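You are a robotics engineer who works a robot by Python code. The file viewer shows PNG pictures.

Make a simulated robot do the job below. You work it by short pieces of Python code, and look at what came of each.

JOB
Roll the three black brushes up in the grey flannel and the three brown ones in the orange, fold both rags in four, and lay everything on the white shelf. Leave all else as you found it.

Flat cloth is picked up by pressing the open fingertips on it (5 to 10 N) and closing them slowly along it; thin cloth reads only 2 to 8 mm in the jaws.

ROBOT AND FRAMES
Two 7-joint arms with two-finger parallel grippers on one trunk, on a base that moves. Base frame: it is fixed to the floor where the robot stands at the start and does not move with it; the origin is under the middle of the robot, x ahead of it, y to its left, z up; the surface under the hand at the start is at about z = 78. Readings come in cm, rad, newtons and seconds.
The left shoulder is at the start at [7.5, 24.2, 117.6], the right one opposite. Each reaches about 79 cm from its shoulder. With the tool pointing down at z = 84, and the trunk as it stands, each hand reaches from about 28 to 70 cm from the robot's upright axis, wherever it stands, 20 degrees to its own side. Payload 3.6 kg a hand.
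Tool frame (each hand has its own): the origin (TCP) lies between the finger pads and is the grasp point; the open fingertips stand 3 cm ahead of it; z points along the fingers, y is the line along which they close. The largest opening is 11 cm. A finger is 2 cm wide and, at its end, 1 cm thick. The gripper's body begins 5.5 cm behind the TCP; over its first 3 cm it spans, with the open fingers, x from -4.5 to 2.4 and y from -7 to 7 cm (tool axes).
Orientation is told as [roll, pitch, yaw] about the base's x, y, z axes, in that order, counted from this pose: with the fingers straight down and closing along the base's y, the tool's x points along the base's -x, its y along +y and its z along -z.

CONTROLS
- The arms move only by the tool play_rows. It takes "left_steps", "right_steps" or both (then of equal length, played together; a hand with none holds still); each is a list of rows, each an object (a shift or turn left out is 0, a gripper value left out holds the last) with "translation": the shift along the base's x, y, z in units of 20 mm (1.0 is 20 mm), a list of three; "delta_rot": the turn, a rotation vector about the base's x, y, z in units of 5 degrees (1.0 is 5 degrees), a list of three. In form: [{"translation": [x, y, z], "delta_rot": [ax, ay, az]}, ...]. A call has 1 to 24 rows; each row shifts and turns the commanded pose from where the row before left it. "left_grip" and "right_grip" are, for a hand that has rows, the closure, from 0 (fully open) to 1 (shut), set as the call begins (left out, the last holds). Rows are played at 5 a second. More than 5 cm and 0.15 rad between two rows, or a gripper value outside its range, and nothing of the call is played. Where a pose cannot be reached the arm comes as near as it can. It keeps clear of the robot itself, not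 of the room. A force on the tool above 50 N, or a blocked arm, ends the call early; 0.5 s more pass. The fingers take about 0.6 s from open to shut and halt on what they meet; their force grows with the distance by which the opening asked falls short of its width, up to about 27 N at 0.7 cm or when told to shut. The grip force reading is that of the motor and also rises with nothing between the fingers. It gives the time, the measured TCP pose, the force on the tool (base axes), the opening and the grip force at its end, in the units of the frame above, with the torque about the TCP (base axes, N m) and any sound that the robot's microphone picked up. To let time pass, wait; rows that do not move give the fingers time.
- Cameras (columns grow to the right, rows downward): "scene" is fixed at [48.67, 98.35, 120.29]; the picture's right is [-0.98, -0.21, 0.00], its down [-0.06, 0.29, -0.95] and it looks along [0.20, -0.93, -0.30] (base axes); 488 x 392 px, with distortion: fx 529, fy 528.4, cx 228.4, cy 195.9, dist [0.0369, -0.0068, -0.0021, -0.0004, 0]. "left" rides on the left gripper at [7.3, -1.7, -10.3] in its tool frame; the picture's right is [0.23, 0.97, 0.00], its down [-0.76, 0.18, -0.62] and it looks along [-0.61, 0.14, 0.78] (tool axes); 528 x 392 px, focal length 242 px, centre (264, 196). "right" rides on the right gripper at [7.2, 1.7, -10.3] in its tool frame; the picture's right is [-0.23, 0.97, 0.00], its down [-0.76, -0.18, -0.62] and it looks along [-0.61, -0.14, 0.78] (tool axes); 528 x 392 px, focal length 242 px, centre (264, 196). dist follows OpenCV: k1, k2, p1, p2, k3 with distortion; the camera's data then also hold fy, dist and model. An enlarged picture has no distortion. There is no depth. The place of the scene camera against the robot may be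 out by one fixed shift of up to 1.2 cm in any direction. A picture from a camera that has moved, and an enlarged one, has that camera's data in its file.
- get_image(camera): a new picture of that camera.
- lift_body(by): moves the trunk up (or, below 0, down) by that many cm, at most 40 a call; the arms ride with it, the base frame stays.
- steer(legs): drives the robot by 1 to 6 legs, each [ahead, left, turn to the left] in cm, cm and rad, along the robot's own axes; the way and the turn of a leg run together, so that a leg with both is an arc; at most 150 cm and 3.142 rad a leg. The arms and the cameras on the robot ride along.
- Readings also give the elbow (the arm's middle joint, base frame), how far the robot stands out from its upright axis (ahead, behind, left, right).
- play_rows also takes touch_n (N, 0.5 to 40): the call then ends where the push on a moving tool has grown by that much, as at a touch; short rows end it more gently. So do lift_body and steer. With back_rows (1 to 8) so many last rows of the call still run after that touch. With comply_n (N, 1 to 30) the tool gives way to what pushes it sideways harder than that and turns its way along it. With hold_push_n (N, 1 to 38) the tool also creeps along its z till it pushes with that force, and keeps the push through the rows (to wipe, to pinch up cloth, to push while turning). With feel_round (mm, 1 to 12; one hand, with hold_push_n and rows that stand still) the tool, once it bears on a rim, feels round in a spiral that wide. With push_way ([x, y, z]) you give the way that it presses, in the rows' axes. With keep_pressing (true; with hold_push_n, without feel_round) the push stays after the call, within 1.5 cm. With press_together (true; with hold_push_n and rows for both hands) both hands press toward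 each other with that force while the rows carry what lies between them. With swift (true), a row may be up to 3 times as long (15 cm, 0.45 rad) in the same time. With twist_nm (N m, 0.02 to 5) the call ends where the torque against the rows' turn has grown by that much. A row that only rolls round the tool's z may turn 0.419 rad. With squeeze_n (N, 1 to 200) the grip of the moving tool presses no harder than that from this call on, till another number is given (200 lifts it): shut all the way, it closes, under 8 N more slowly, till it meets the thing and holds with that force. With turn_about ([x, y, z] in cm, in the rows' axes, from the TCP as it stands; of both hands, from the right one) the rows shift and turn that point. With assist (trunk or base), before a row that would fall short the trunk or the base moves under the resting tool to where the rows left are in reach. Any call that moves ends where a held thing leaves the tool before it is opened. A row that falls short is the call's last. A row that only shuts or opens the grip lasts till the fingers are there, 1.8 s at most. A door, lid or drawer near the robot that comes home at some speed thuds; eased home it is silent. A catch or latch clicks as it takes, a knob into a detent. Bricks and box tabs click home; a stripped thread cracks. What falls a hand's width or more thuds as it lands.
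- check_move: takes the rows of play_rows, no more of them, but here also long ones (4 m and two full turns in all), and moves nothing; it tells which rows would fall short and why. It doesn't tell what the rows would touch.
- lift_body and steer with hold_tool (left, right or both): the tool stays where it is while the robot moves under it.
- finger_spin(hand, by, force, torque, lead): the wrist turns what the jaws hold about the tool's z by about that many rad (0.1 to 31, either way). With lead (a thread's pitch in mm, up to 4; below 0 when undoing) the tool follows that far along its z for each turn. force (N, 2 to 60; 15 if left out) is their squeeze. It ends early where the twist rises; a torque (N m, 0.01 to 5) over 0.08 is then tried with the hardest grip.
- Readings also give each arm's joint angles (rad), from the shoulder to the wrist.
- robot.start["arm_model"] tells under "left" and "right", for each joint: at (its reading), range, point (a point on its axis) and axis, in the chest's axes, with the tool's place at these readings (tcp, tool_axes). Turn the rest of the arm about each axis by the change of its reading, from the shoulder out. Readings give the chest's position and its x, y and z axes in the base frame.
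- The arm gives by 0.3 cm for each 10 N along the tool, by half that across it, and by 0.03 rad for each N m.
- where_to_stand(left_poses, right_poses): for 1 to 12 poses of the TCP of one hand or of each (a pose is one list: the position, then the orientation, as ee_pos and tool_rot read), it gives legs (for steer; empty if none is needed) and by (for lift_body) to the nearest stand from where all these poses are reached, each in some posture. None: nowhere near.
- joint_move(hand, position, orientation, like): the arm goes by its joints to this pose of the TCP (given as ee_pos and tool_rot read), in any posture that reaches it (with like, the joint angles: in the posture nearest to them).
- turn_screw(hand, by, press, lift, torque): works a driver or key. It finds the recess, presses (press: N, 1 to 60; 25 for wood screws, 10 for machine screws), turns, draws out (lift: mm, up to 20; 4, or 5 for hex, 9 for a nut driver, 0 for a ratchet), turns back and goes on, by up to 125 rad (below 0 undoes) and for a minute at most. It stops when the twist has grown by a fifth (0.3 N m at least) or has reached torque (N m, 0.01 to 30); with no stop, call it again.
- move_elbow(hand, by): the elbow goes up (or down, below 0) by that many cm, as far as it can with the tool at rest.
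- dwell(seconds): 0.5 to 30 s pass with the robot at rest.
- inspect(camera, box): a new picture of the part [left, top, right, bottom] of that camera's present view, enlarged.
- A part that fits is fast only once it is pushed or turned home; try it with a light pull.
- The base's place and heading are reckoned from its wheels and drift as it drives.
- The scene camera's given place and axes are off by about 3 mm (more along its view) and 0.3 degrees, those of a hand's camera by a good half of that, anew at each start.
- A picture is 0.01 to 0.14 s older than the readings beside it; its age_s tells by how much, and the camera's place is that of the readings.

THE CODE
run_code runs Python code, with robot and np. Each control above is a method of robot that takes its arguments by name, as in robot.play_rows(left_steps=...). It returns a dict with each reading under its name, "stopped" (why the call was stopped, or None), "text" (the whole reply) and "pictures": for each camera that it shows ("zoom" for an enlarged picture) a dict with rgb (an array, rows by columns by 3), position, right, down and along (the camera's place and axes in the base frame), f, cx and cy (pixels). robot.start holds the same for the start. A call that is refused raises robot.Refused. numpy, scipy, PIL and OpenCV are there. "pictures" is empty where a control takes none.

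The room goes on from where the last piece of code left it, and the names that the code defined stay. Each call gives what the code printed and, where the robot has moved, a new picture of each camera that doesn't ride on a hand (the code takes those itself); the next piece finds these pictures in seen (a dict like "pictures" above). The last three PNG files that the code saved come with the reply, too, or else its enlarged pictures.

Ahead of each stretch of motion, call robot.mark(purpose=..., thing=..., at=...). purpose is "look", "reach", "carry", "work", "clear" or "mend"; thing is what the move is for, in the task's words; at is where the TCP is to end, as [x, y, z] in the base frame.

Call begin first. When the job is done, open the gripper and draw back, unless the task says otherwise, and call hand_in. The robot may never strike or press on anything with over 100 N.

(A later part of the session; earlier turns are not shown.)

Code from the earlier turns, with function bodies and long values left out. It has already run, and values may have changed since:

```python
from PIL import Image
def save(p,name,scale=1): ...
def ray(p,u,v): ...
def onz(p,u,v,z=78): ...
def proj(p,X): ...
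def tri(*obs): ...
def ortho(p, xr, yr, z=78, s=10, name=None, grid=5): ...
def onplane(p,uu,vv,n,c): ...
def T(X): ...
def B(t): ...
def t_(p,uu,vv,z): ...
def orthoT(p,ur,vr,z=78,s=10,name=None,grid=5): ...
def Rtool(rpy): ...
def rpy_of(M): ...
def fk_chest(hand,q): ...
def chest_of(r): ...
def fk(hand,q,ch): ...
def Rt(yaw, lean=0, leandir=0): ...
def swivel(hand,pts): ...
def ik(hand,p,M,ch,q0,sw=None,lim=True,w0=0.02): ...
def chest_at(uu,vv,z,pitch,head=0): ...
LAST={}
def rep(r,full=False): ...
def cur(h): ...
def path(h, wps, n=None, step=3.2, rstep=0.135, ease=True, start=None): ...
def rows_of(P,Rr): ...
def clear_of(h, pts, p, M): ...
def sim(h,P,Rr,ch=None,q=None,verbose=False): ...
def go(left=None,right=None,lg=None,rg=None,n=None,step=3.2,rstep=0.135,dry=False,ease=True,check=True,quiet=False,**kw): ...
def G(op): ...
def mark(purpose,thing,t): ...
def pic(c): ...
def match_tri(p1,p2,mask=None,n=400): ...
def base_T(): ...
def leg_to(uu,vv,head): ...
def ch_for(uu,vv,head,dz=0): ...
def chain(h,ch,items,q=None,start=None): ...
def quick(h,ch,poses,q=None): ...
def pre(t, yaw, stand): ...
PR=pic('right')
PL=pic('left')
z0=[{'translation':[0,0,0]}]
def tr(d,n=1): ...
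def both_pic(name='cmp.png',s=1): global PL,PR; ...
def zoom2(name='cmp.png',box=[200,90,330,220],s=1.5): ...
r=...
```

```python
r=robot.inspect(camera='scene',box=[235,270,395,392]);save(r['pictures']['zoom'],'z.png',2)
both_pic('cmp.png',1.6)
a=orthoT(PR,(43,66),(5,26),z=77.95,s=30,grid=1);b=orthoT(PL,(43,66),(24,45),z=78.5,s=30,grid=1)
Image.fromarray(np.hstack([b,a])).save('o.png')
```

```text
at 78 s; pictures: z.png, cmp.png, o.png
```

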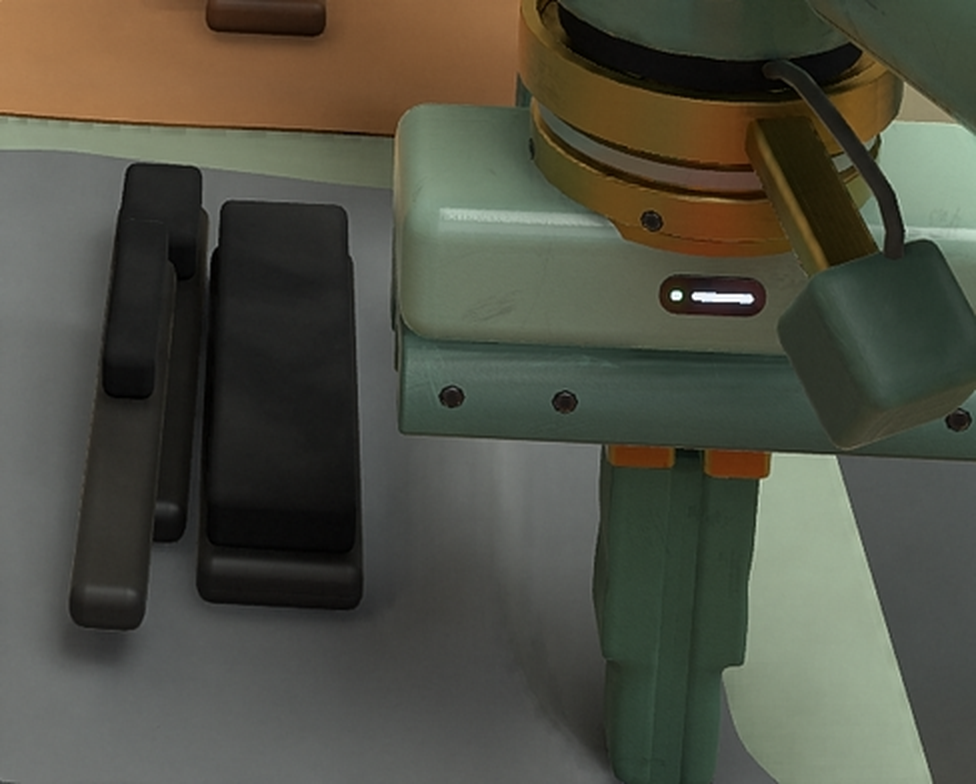

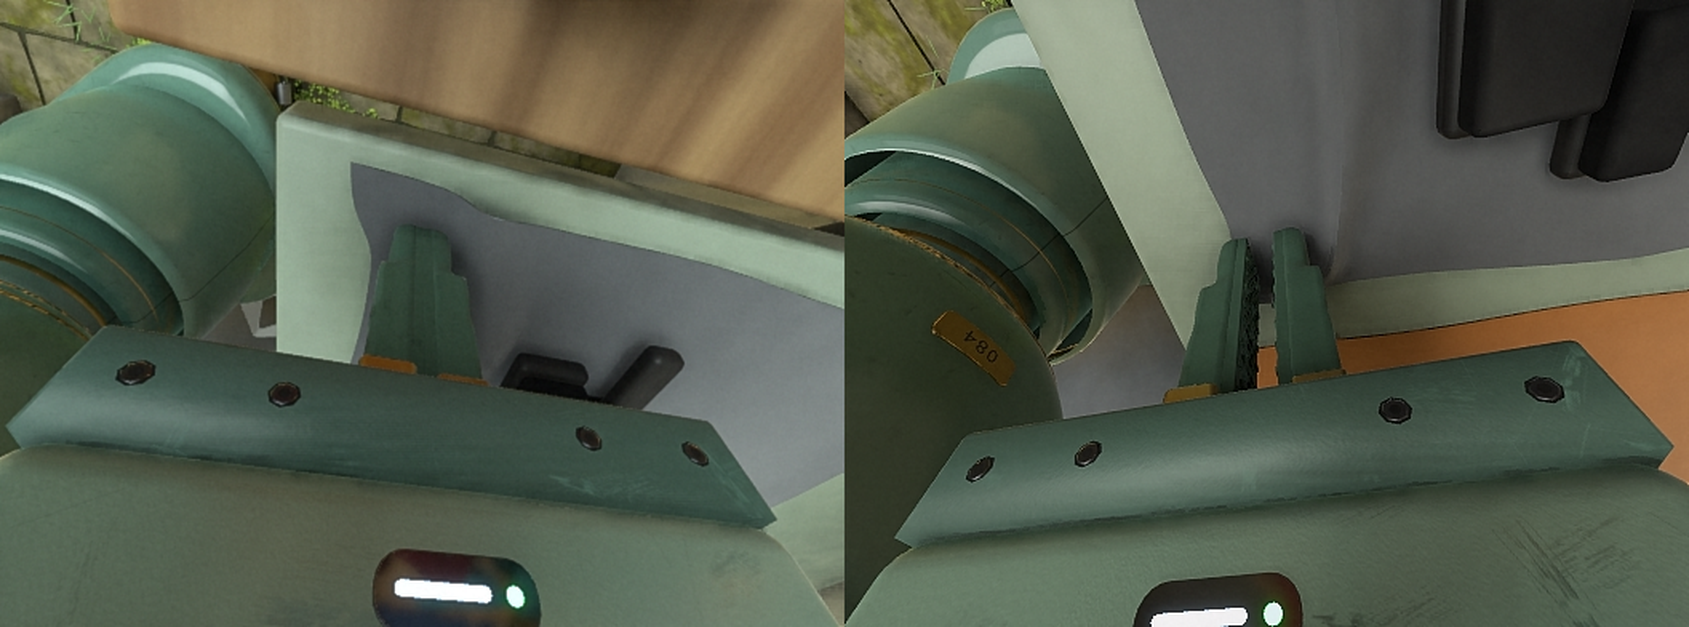

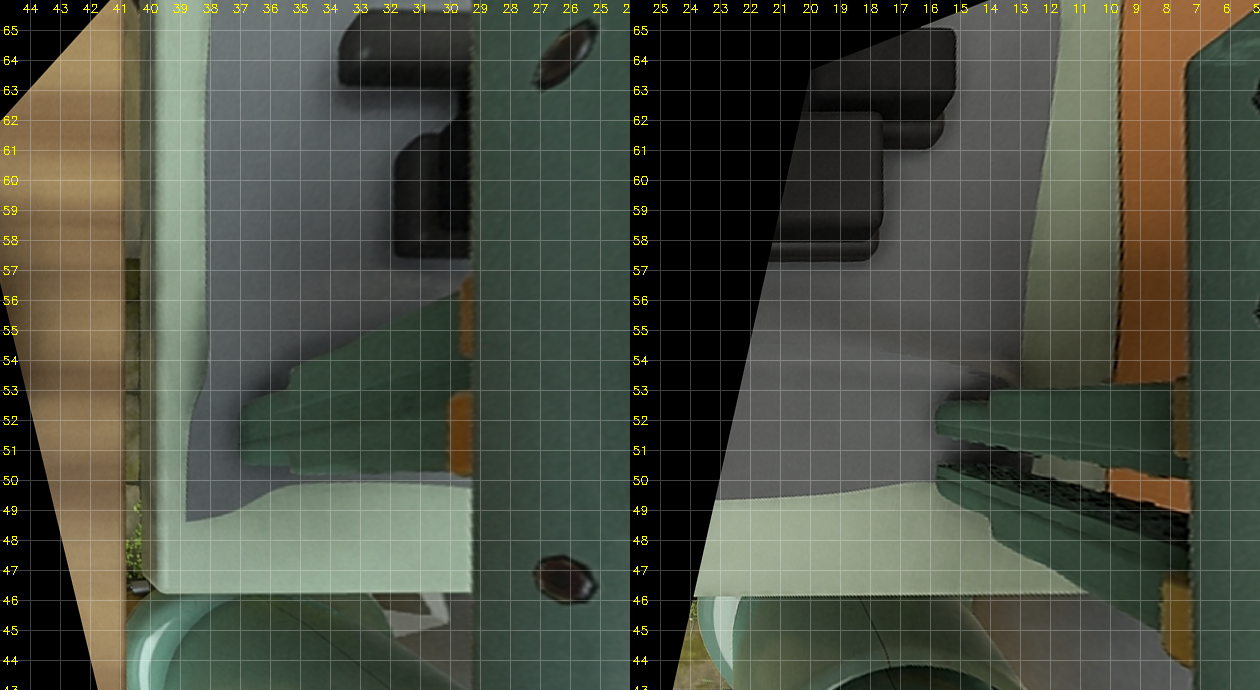

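```python
mark('mend','grey flannel',[53,14.9,82.3])
r=robot.play_rows(left_steps=tr([0,0,0.5]),right_steps=tr([0,0,0.5]),left_grip=G(2),right_grip=G(2));LAST['r']=r
go(right=[([53.0,14.9,82.6],Rt(-90))],left=[([53.2,35.8,83.1],Rt(-90))],n=3,lg=G(5.6),rg=G(5.6))
both_pic('cmp.png',1.6)
a=orthoT(PR,(43,66),(5,26),z=77.95,s=30,grid=1);b=orthoT(PL,(43,66),(24,45),z=78.5,s=30,grid=1)
Image.fromarray(np.hstack([b,a])).save('o.png')
```

```text
t 79.5 stopped: None
  left T [53.19 35.76 83.09] rot [  0.11   0.4  -90.15] F [-0.3, -0.2, -0.1] op 5.61 gf 0.1 elb [37.6  59.84 99.2 ] q [ 1.79  1.   -1.39  2.29  2.26 -2.07  0.23]
  right T [52.97 14.94 82.63] rot [  0.17  -0.4  -90.1 ] F [-0.3, -0.2, 0.2] op 5.64 gf 0.1 elb [ 62.71 -12.16 101.99] q [ 1.94  0.16 -1.58  2.01 -2.16  1.9  -0.16]
  base [12.98, 7.62, 0.296] chest [ 25.57   8.04 101.78] pitch 0.337 out [51.0, 28.0, 56.0, 32.0]
   left joints allow a turn about the tool's z of : [3.665, -2.967]
   right joints allow a turn about the tool's z of : [3.665, -2.967]
at 80 s; pictures: scene, cmp.png, o.png
```

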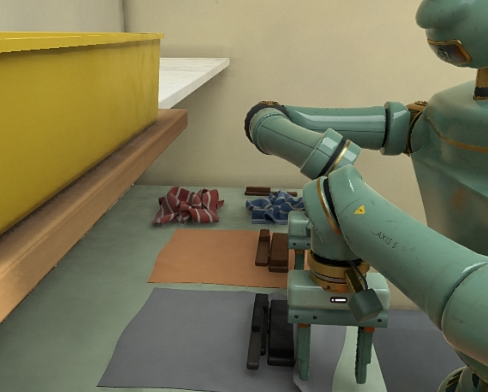

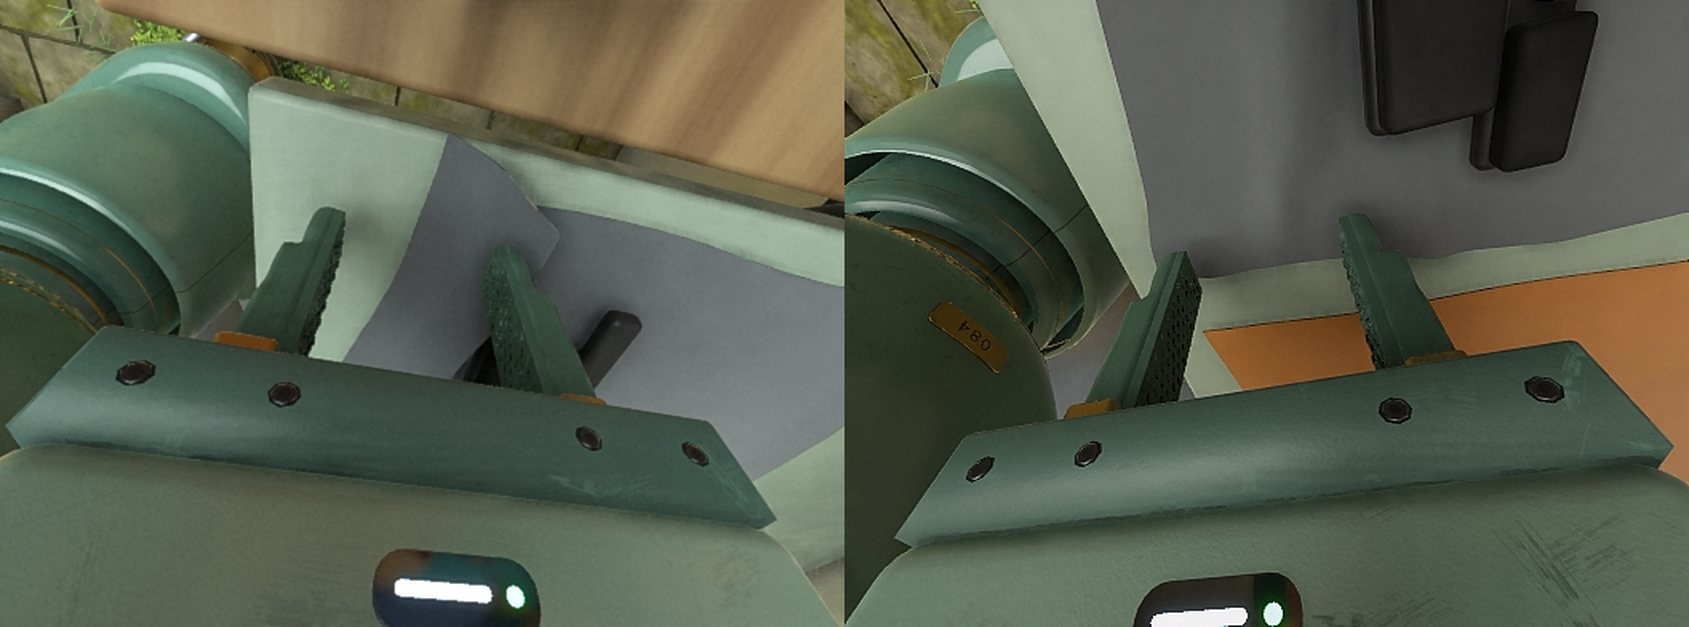

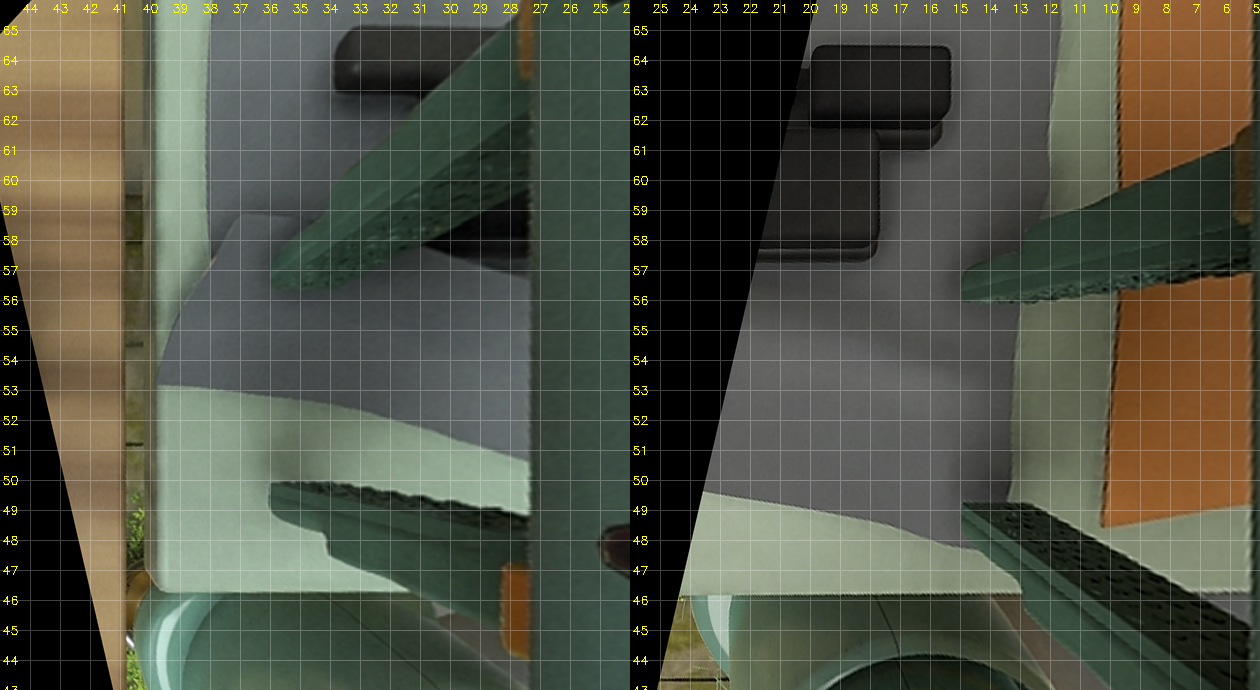

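```python
def gam(p,name,s=2,g=0.7):
    im=Image.fromarray((255*(p['rgb']/255.)**g).astype(np.uint8));im.resize((int(im.width*s),int(im.height*s)),Image.LANCZOS).save(name)
def zoom(cam,box,name,s=2,g=0.7):
    p=robot.inspect(camera=cam,box=box)['pictures']['zoom'];gam(p,name,s,g);return p
zs=zoom('scene',[255,320,365,392],'z.png');zl=zoom('left',[220,70,400,230],'z1.png')
```

```text
at 80 s; pictures: z.png, z1.png
```

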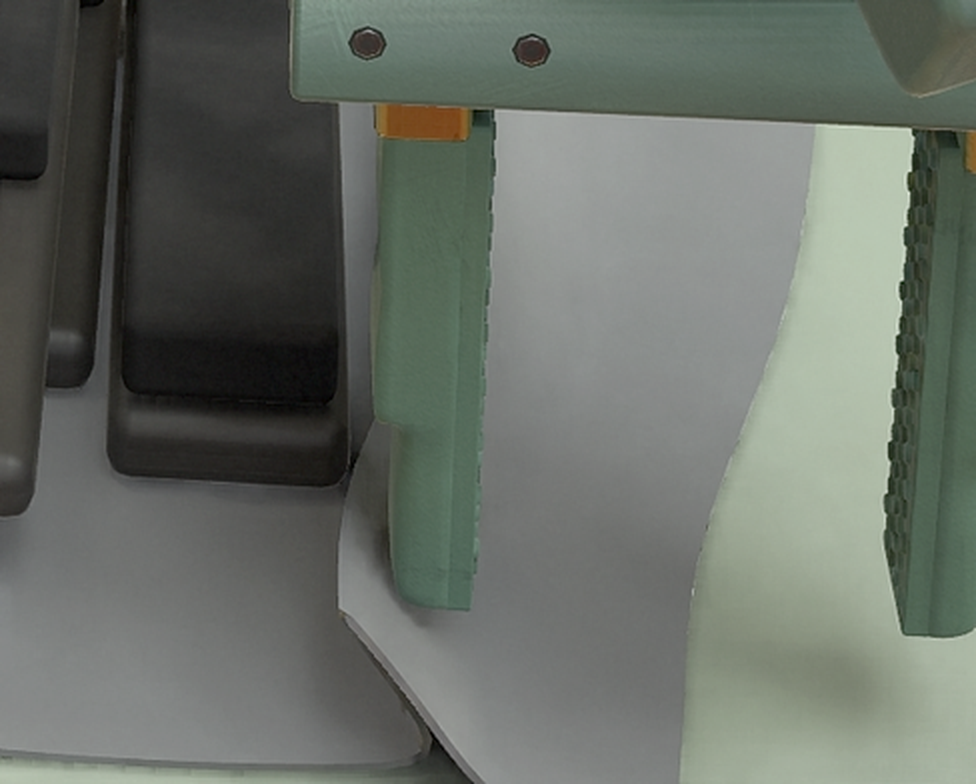

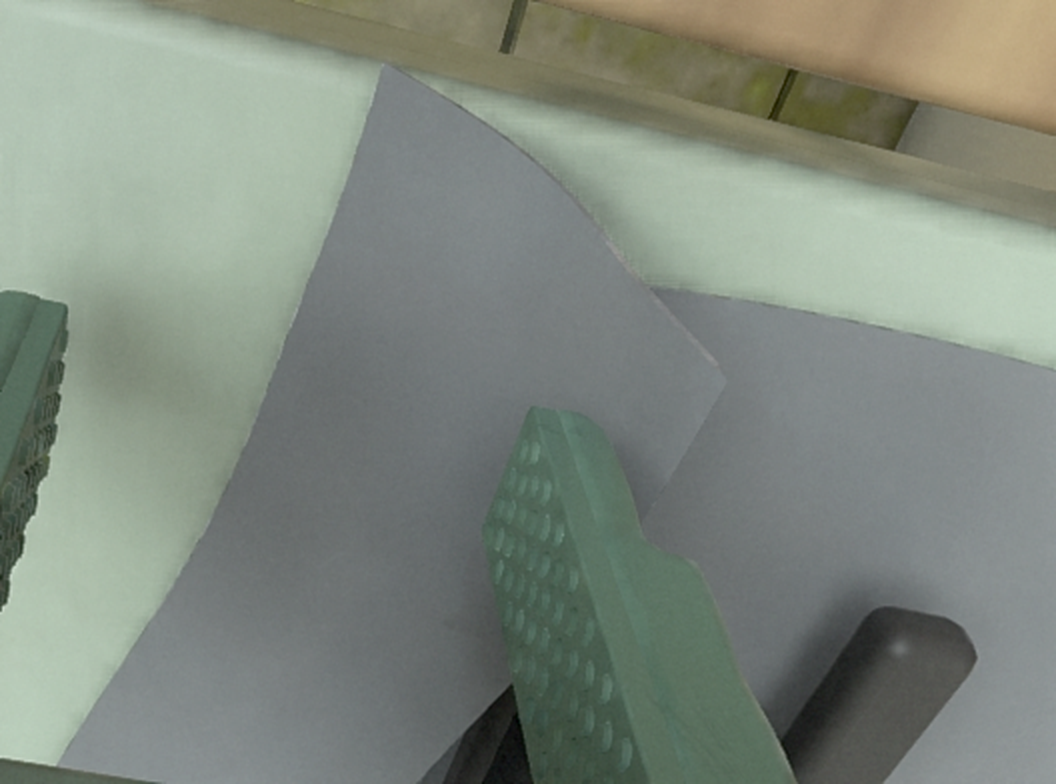

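```python
mark('mend','grey flannel',[48.2,35.8,81.7])
go(left=[([51.8,35.8,82.0],None),([50.5,35.8,81.55],None)],n=4,touch_n=3)
r=robot.play_rows(left_steps=tr([-2.2,0,0],4),hold_push_n=3);rep(r)
PL=pic('left');b=orthoT(PL,(43,66),(24,45),z=78.5,s=30,grid=1,name='o.png');gam(PL,'left.png')
```

```text
t 81.3 stopped: None
  left T [50.47 35.83 81.48] rot [  0.11   0.4  -90.15] F [-0.2, -0.3, -0.3] op 5.61 gf 0.1 elb [35.88 60.64 98.49] q [ 1.74  1.06 -1.4   2.39  2.2  -2.03  0.25]
  right T [52.98 14.92 82.6 ] rot [  0.17  -0.4  -90.1 ] F [-0.2, -0.1, 0.2] op 5.64 gf 0.1 elb [ 62.71 -12.16 101.99] q [ 1.94  0.16 -1.58  2.01 -2.16  1.9  -0.16]
  base [12.98, 7.62, 0.296] chest [ 25.58   8.04 101.78] pitch 0.337 out [51.0, 28.0, 56.0, 32.0]
   left joints allow a turn about the tool's z of : [3.665, -2.967]
t 82.5 stopped: None
  left T [48.28 35.82 81.35] rot [  0.57   0.46 -90.27] F [1.8, 0.4, 4.3] op 5.64 gf 1.0 elb [34.54 61.21 98.6 ] q [ 1.73  1.11 -1.4   2.48  2.18 -2.02  0.28]
  right T [52.96 14.92 82.6 ] rot [  0.17  -0.4  -90.1 ] F [-0.1, 0.0, 0.2] op 5.64 gf 0.0 elb [ 62.71 -12.16 101.99] q [ 1.94  0.16 -1.58  2.01 -2.16  1.9  -0.16]
  base [12.98, 7.62, 0.296] chest [ 25.55   8.03 101.79] pitch 0.337 out [51.0, 28.0, 57.0, 32.0]
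   left joints allow a turn about the tool's z of : [3.84, -2.793]
at 83 s; pictures: scene, o.png, left.png
```

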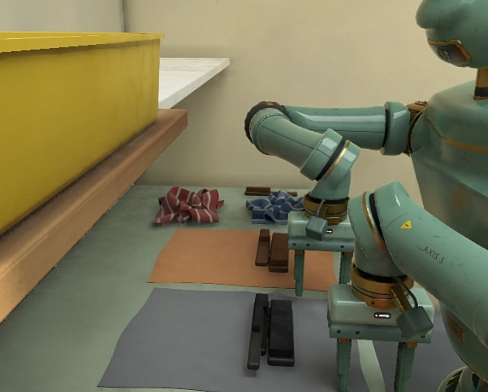

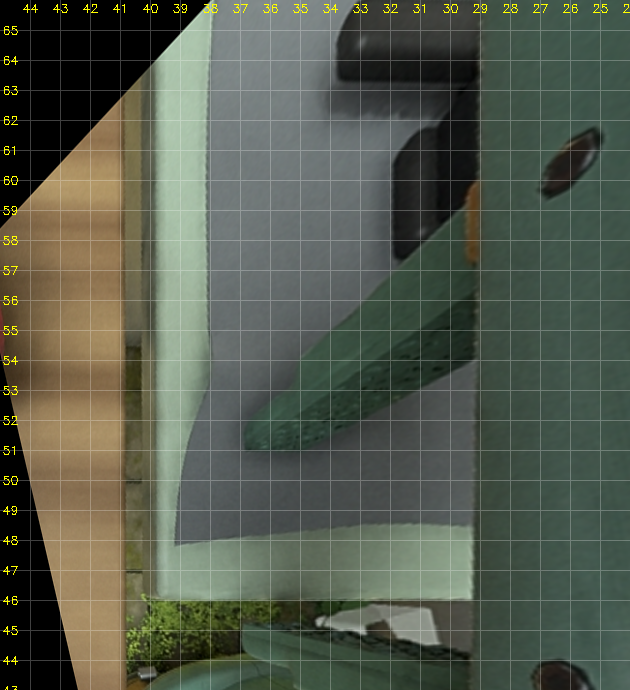

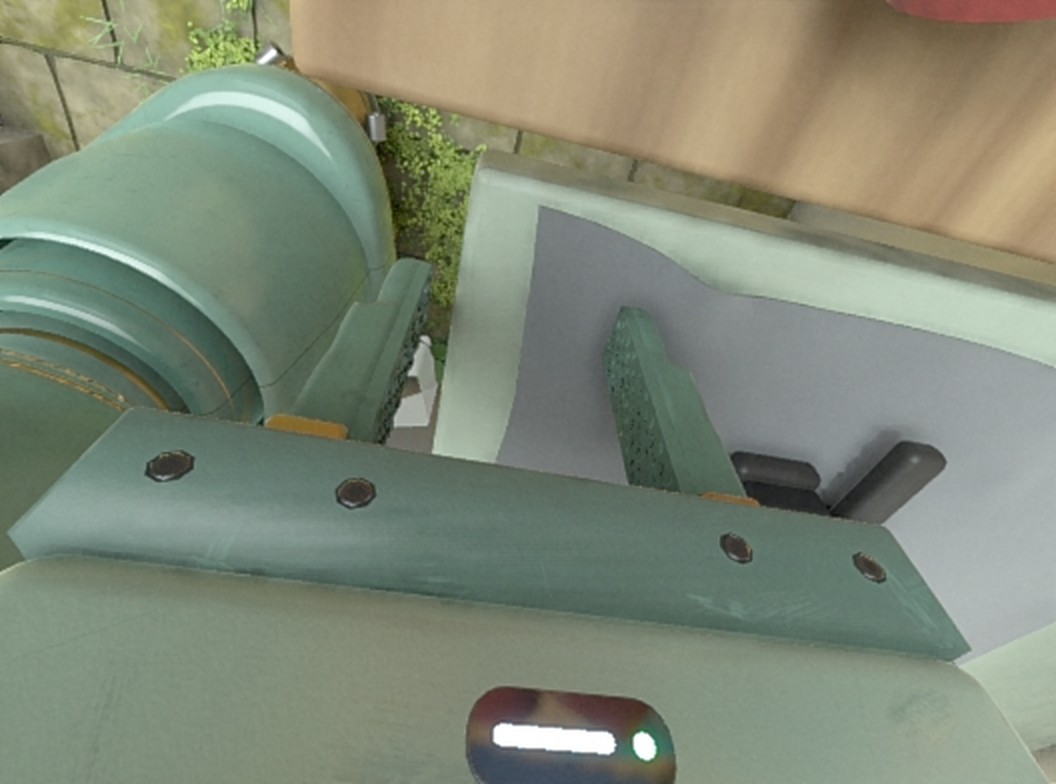

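```python
go(left=[([48.3,35.8,83.6],Rt(-90))],n=3)
PL=pic('left');gam(PL,'left.png');zs=zoom('scene',[285,320,395,392],'z.png')
```

```text
t 83.4 stopped: None
  left T [48.33 35.83 83.52] rot [ -0.4   -0.23 -89.75] F [0.2, 0.2, 0.3] op 5.61 gf 0.1 elb [34.75 61.18 99.79] q [ 1.8   1.1  -1.39  2.46  2.3  -2.04  0.3 ]
  right T [52.97 14.93 82.61] rot [  0.17  -0.4  -90.1 ] F [-0.4, -0.2, 0.0] op 5.64 gf 0.0 elb [ 62.71 -12.16 101.99] q [ 1.94  0.16 -1.58  2.01 -2.16  1.9  -0.16]
  base [12.98, 7.62, 0.296] chest [ 25.57   8.03 101.78] pitch 0.337 out [51.0, 28.0, 57.0, 32.0]
   left joints allow a turn about the tool's z of : [3.84, -3.142]
at 83 s; pictures: scene, left.png, z.png
```

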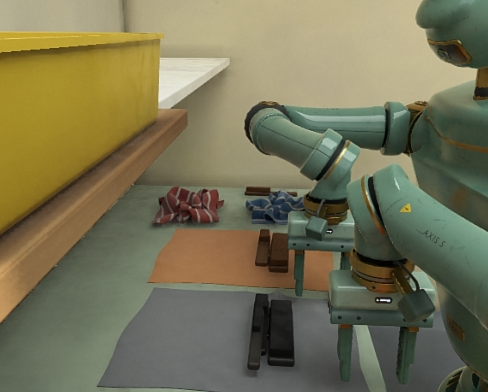

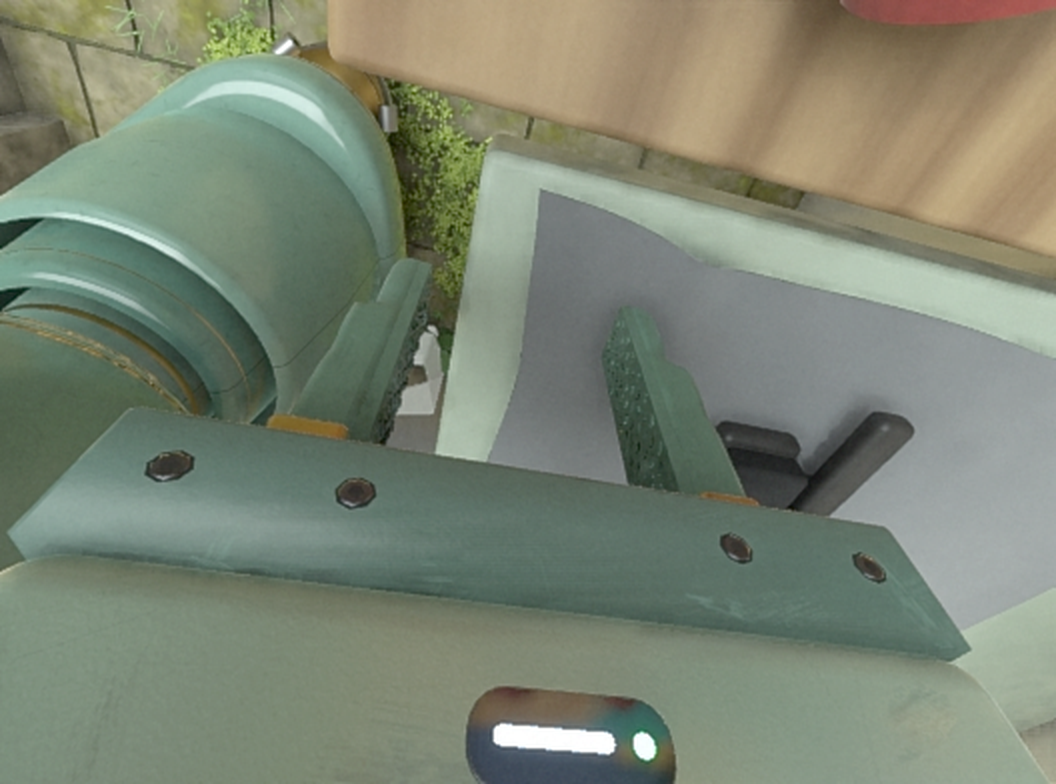

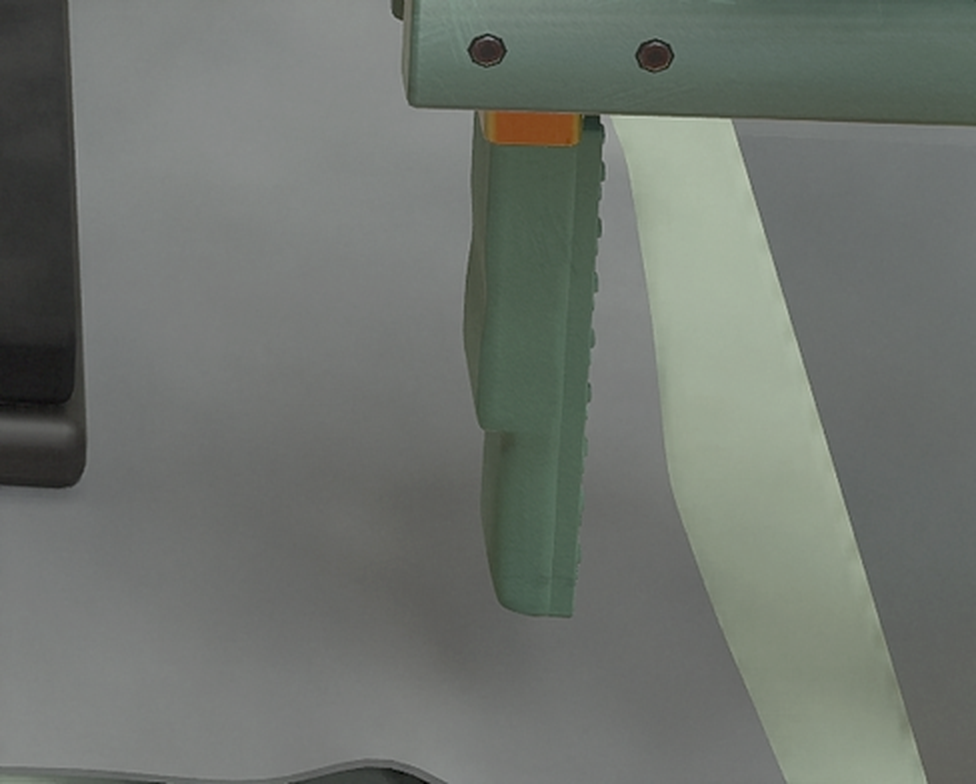

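```python
mark('reach','grey flannel',[51.6,15.6,80.9])
go(left=[([51.7,35.8,82.8],None),([51.9,35.8,81.6],Rt(-90))],right=[([51.7,15.5,82.0],None),([51.6,15.6,81.1],Rt(-90))],n=4,quiet=True)
r=robot.play_rows(left_steps=z0*4,right_steps=z0*4,hold_push_n=7);rep(r)
mark('work','grey flannel',[53.6,15.6,80.9])
for op,d in ((4.5,0.4),(3.4,0.4),(2.3,0.4)):
    r=robot.play_rows(left_steps=tr([d,0,0],1)+z0,right_steps=tr([d,0,0],1)+z0,left_grip=G(op),right_grip=G(op),hold_push_n=7);LAST['r']=r
rep(r)
zoom2(box=[190,80,350,230])
```

```text
t 85.8 stopped: None
  left T [51.82 35.75 81.44] rot [  0.11  -0.11 -90.27] F [-1.0, -0.5, 7.5] op 5.58 gf 0.0 elb [36.55 60.26 98.28] q [ 1.73  1.03 -1.39  2.34  2.19 -2.02  0.22]
  right T [51.51 15.61 80.85] rot [ -0.11   0.11 -89.58] F [0.1, 1.3, 6.8] op 5.64 gf 0.1 elb [ 62.64 -11.15 100.71] q [ 1.9   0.13 -1.6   2.02 -2.19  1.87 -0.11]
  base [12.98, 7.62, 0.296] chest [ 25.48   8.02 101.8 ] pitch 0.337 out [51.0, 28.0, 56.0, 31.0]
   left_mean force : [-0.79, 0.16, 5.45]
   right_mean force : [0.97, -0.16, 4.91]
   left joints allow a turn about the tool's z of : [3.665, -2.967]
   right joints allow a turn about the tool's z of : [3.491, -2.967]
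t 87.6 stopped: None
  left T [52.97 35.71 81.43] rot [  0.     0.   -90.27] F [-1.7, 0.0, 6.8] op 2.24 gf 0.0 elb [37.32 59.97 98.19] q [ 1.73  1.01 -1.39  2.29  2.19 -2.03  0.2 ]
  right T [52.69 15.58 80.83] rot [ -0.29   0.23 -89.47] F [-1.7, 0.6, 6.5] op 2.18 gf 1.5 elb [ 62.68 -11.65 100.79] q [ 1.91  0.15 -1.61  1.99 -2.18  1.86 -0.15]
  base [12.98, 7.62, 0.296] chest [ 25.48   8.   101.8 ] pitch 0.336 out [51.0, 28.0, 56.0, 32.0]
   left joints allow a turn about the tool's z of : [3.665, -2.967]
   right joints allow a turn about the tool's z of : [3.491, -2.967]
at 88 s; pictures: scene, cmp.png
```

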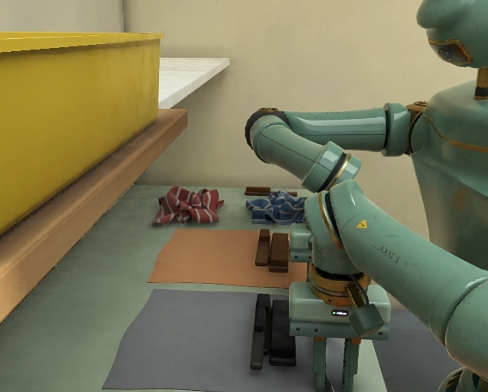

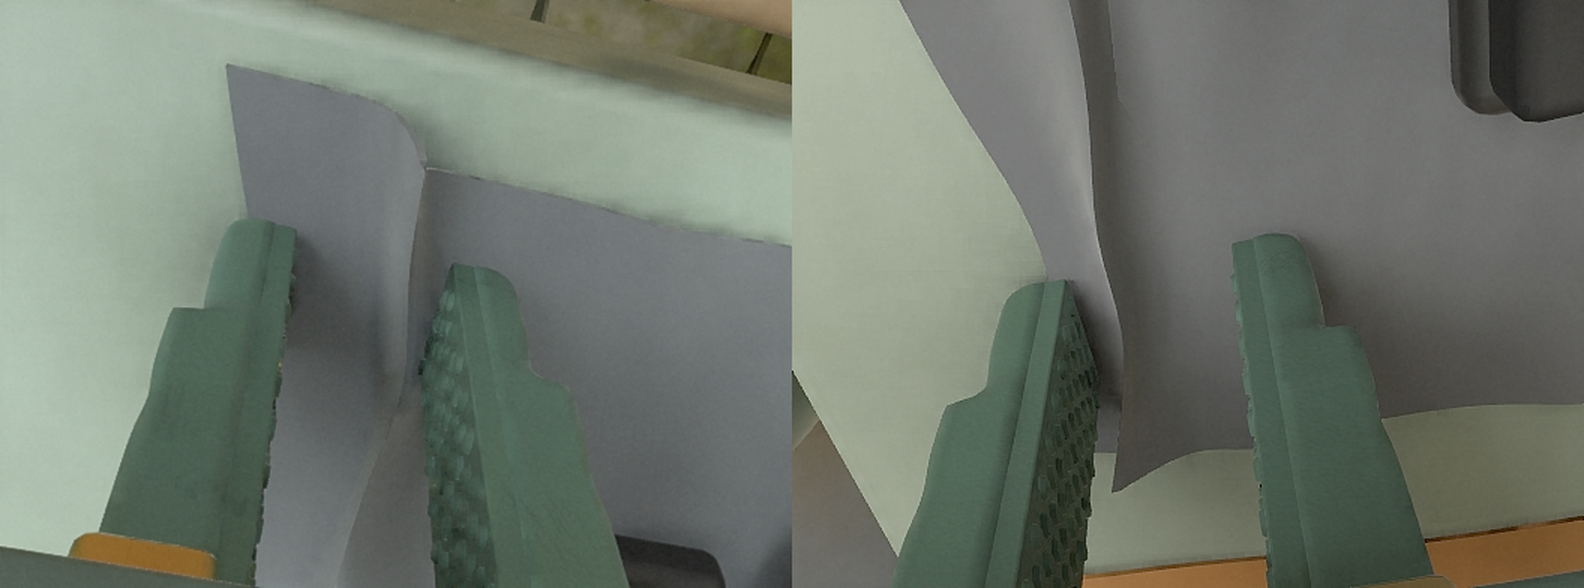

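```python
r=robot.play_rows(left_steps=tr([0.4,0,0],1)+z0,right_steps=tr([0.4,0,0],1)+z0,left_grip=G(1.3),right_grip=G(1.3),hold_push_n=6);LAST['r']=r
r=robot.play_rows(left_steps=tr([0.3,0,0],1)+z0*3,right_steps=tr([0.3,0,0],1)+z0*3,left_grip=1.0,right_grip=1.0,hold_push_n=5);rep(r)
zoom2(box=[190,80,350,230])
```

```text
t 89.5 stopped: None
  left T [53.69 35.72 81.45] rot [  0.     0.   -90.21] F [-0.1, -1.5, 3.4] op 0.27 gf 6.2 elb [37.6  59.74 98.21] q [ 1.74  1.   -1.39  2.27  2.2  -2.03  0.19]
  right T [53.47 15.6  80.84] rot [ -0.17   0.29 -89.75] F [-1.4, 0.1, 3.8] op 0.31 gf 6.8 elb [ 62.74 -11.97 100.89] q [ 1.91  0.15 -1.61  1.98 -2.18  1.86 -0.17]
  base [12.98, 7.62, 0.296] chest [ 25.51   8.02 101.78] pitch 0.337 out [51.0, 28.0, 55.0, 32.0]
   left_mean force : [-0.61, -0.35, 5.28]
   right_mean force : [-1.4, 0.27, 4.85]
   left joints allow a turn about the tool's z of : [3.665, -2.967]
   right joints allow a turn about the tool's z of : [3.665, -2.967]
at 89 s; pictures: scene, cmp.png
```

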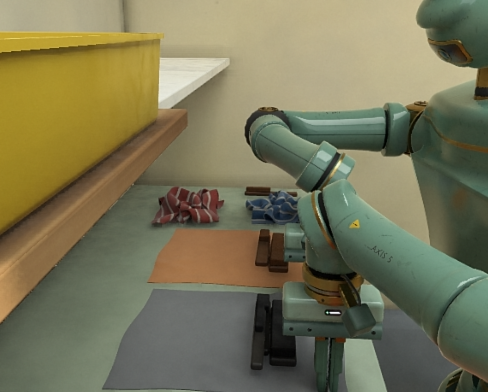

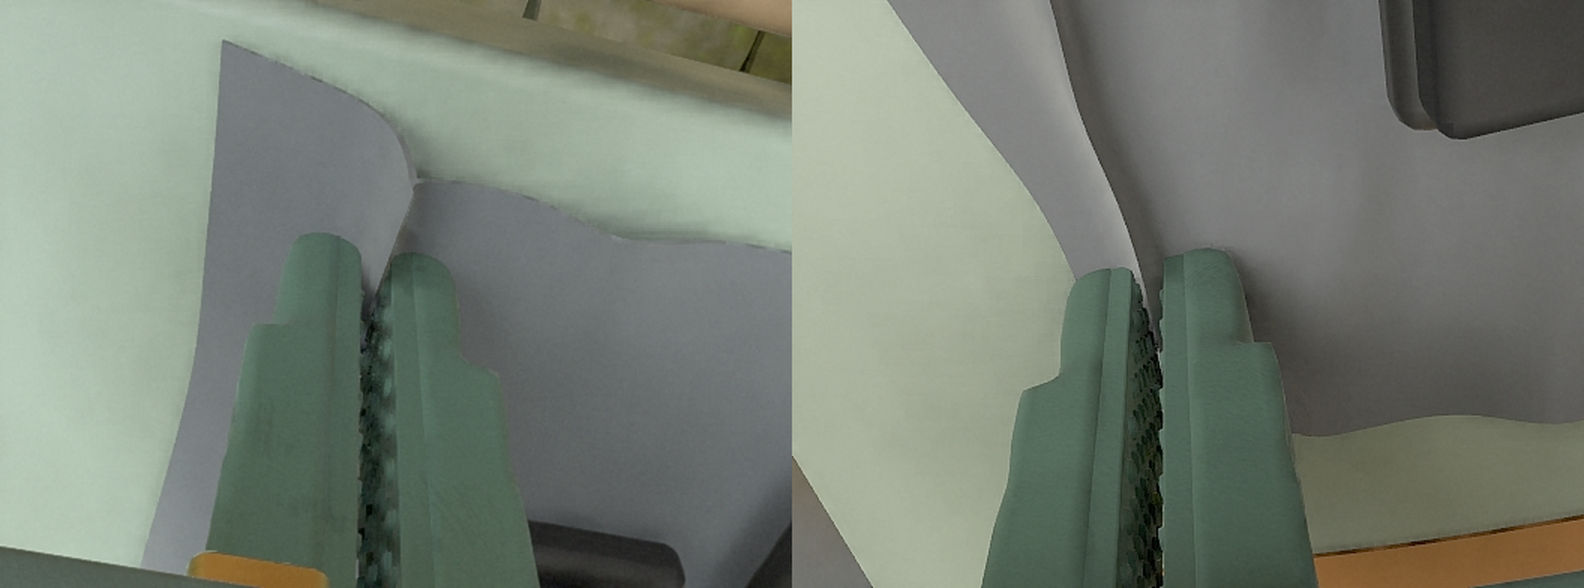

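```python
ZC={'left':81.5,'right':80.9}   # TCP height with upright fingertips just on the cloth
def tipw(h,uu,vv,hh,tilt=0,yaw=-90):
    # fingertip at (uu,vv), hh above cloth; tilt>0: hand body leans to +u
    a=np.radians(tilt)
    return ([uu+3*np.sin(a),vv,ZC[h]-3+hh+3*np.cos(a)],Rt(yaw,-tilt,0))
arc=[(54.1,2.3,3),(55.6,3.9,10),(57.6,4.2,18),(59.5,3.8,27)]
go(left=[tipw('left',a,35.8,b,c) for a,b,c in arc],right=[tipw('right',a,15.5,b,c) for a,b,c in arc],dry=True,step=1.5,rstep=0.07)
```

```text
rows 9
left sim: err 0.00 shelf 5.1 wall 85.7 end q [ 1.99  0.65 -1.65  1.57  2.86 -2.39  0.12] elb [ 46.3   53.11 102.85] sw 94
right sim: err 0.00 shelf 5.8 wall 35.1 end q [ 1.9   0.18 -1.54  1.44 -1.8   2.03 -0.79] elb [ 62.74 -12.64 100.74] sw 88
check: every row is in reach
at 89 s; pictures: scene
```

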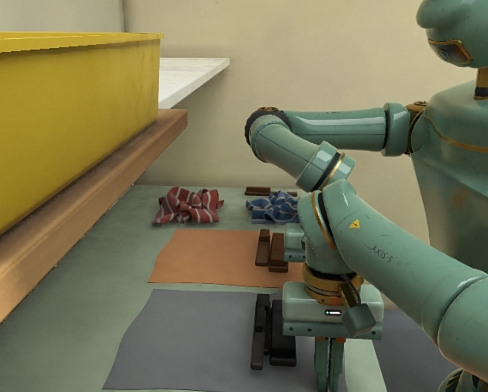

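```python
mark('work','grey flannel',[60.5,15.5,84.5])
arc=[(54.0,2.2,2),(55.5,3.8,8),(57.3,4.2,14)]
go(left=[tipw('left',a,35.8,b,c) for a,b,c in arc],right=[tipw('right',a,15.5,b,c) for a,b,c in arc],step=1.3,rstep=0.07)
both_pic('cmp.png',1.6);zs=zoom('scene',[215,275,365,392],'z.png')
```

```text
t 91.2 stopped: None
  left T [58.11 35.9  85.4 ] rot [-14.21  -0.29 -89.75] F [-0.1, -0.9, -0.1] op 0.27 gf 5.8 elb [ 42.57  56.74 101.71] q [ 1.93  0.82 -1.5   1.89  2.61 -2.24  0.17]
  right T [58.05 15.56 84.81] rot [-13.81  -0.23 -89.75] F [-0.3, 0.7, 0.1] op 0.31 gf 6.3 elb [ 62.77 -13.28 102.21] q [ 1.94  0.2  -1.54  1.71 -1.92  1.93 -0.51]
  base [12.98, 7.62, 0.296] chest [ 25.58   8.05 101.77] pitch 0.337 out [60.0, 28.0, 52.0, 33.0]
   left joints allow a turn about the tool's z of : [3.491, -3.491]
   right joints allow a turn about the tool's z of : [4.014, -2.443]
at 91 s; pictures: scene, cmp.png, z.png
```

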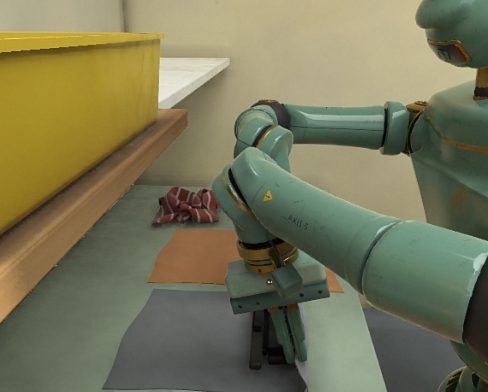

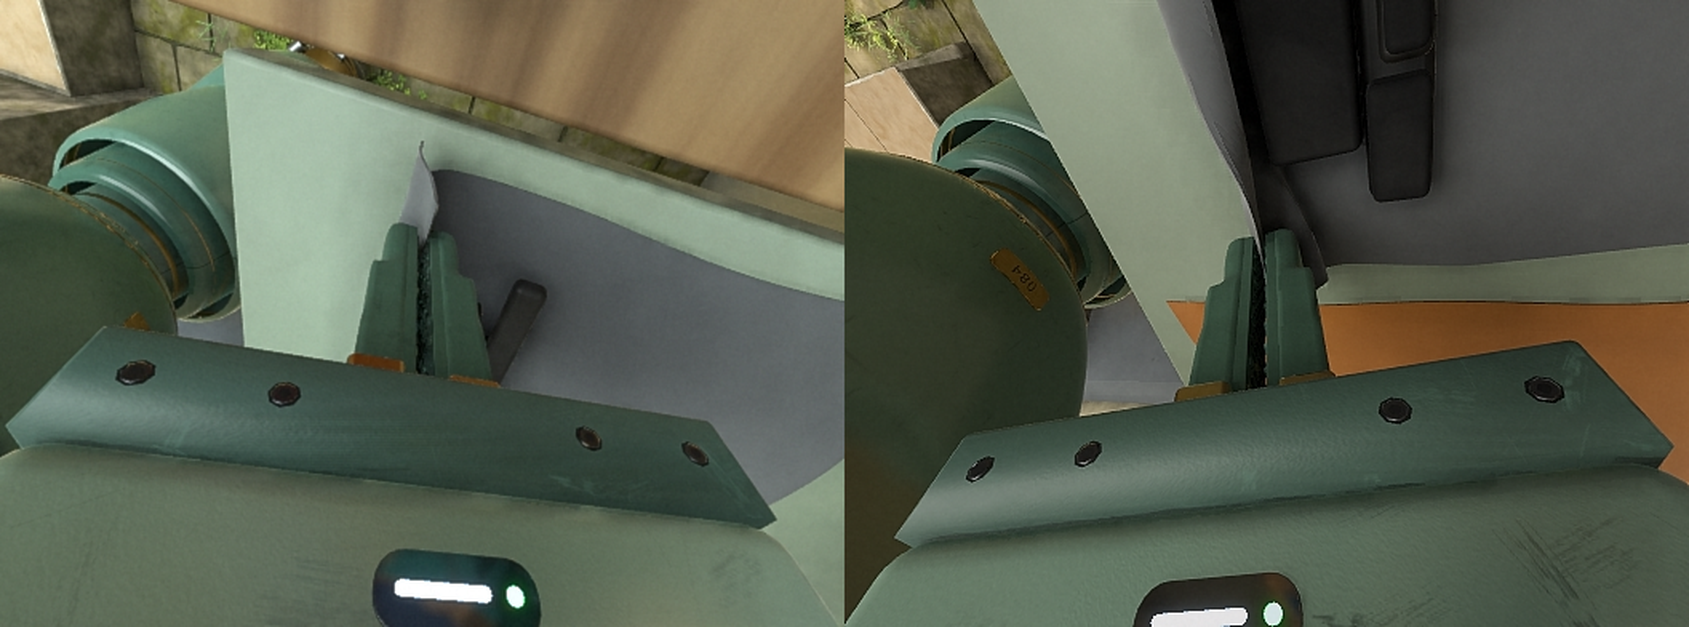

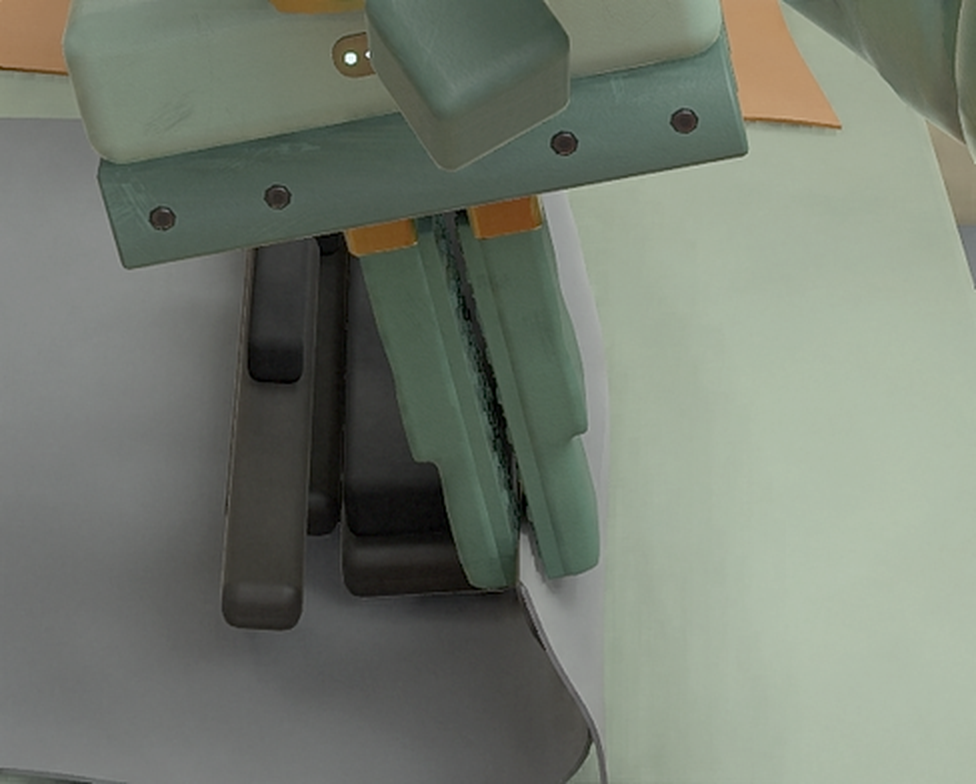

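```python
arc=[(59.0,4.3,18),(60.5,4.0,21)]
go(left=[tipw('left',a,35.9,b,c) for a,b,c in arc],right=[tipw('right',a,15.3,b,c) for a,b,c in arc],step=1.2,rstep=0.07)
both_pic('cmp.png',1.6);zs=zoom('scene',[205,275,355,392],'z.png')
```

```text
t 92.4 stopped: None
  left T [61.58 35.82 85.3 ] rot [-21.08   0.   -90.15] F [-0.1, -1.9, 0.0] op 0.27 gf 5.7 elb [ 45.67  53.87 102.39] q [ 1.97  0.68 -1.58  1.63  2.75 -2.35  0.11]
  right T [61.59 15.24 84.7 ] rot [-21.08   0.23 -90.27] F [0.4, 1.3, 0.3] op 0.31 gf 6.3 elb [ 62.79 -13.29 101.9 ] q [ 1.94  0.2  -1.56  1.5  -1.83  1.98 -0.72]
  base [12.98, 7.62, 0.296] chest [ 25.59   8.04 101.77] pitch 0.338 out [65.0, 28.0, 48.0, 33.0]
   left joints allow a turn about the tool's z of : [3.316, -3.491]
   right joints allow a turn about the tool's z of : [4.189, -2.269]
at 93 s; pictures: scene, cmp.png, z.png
```

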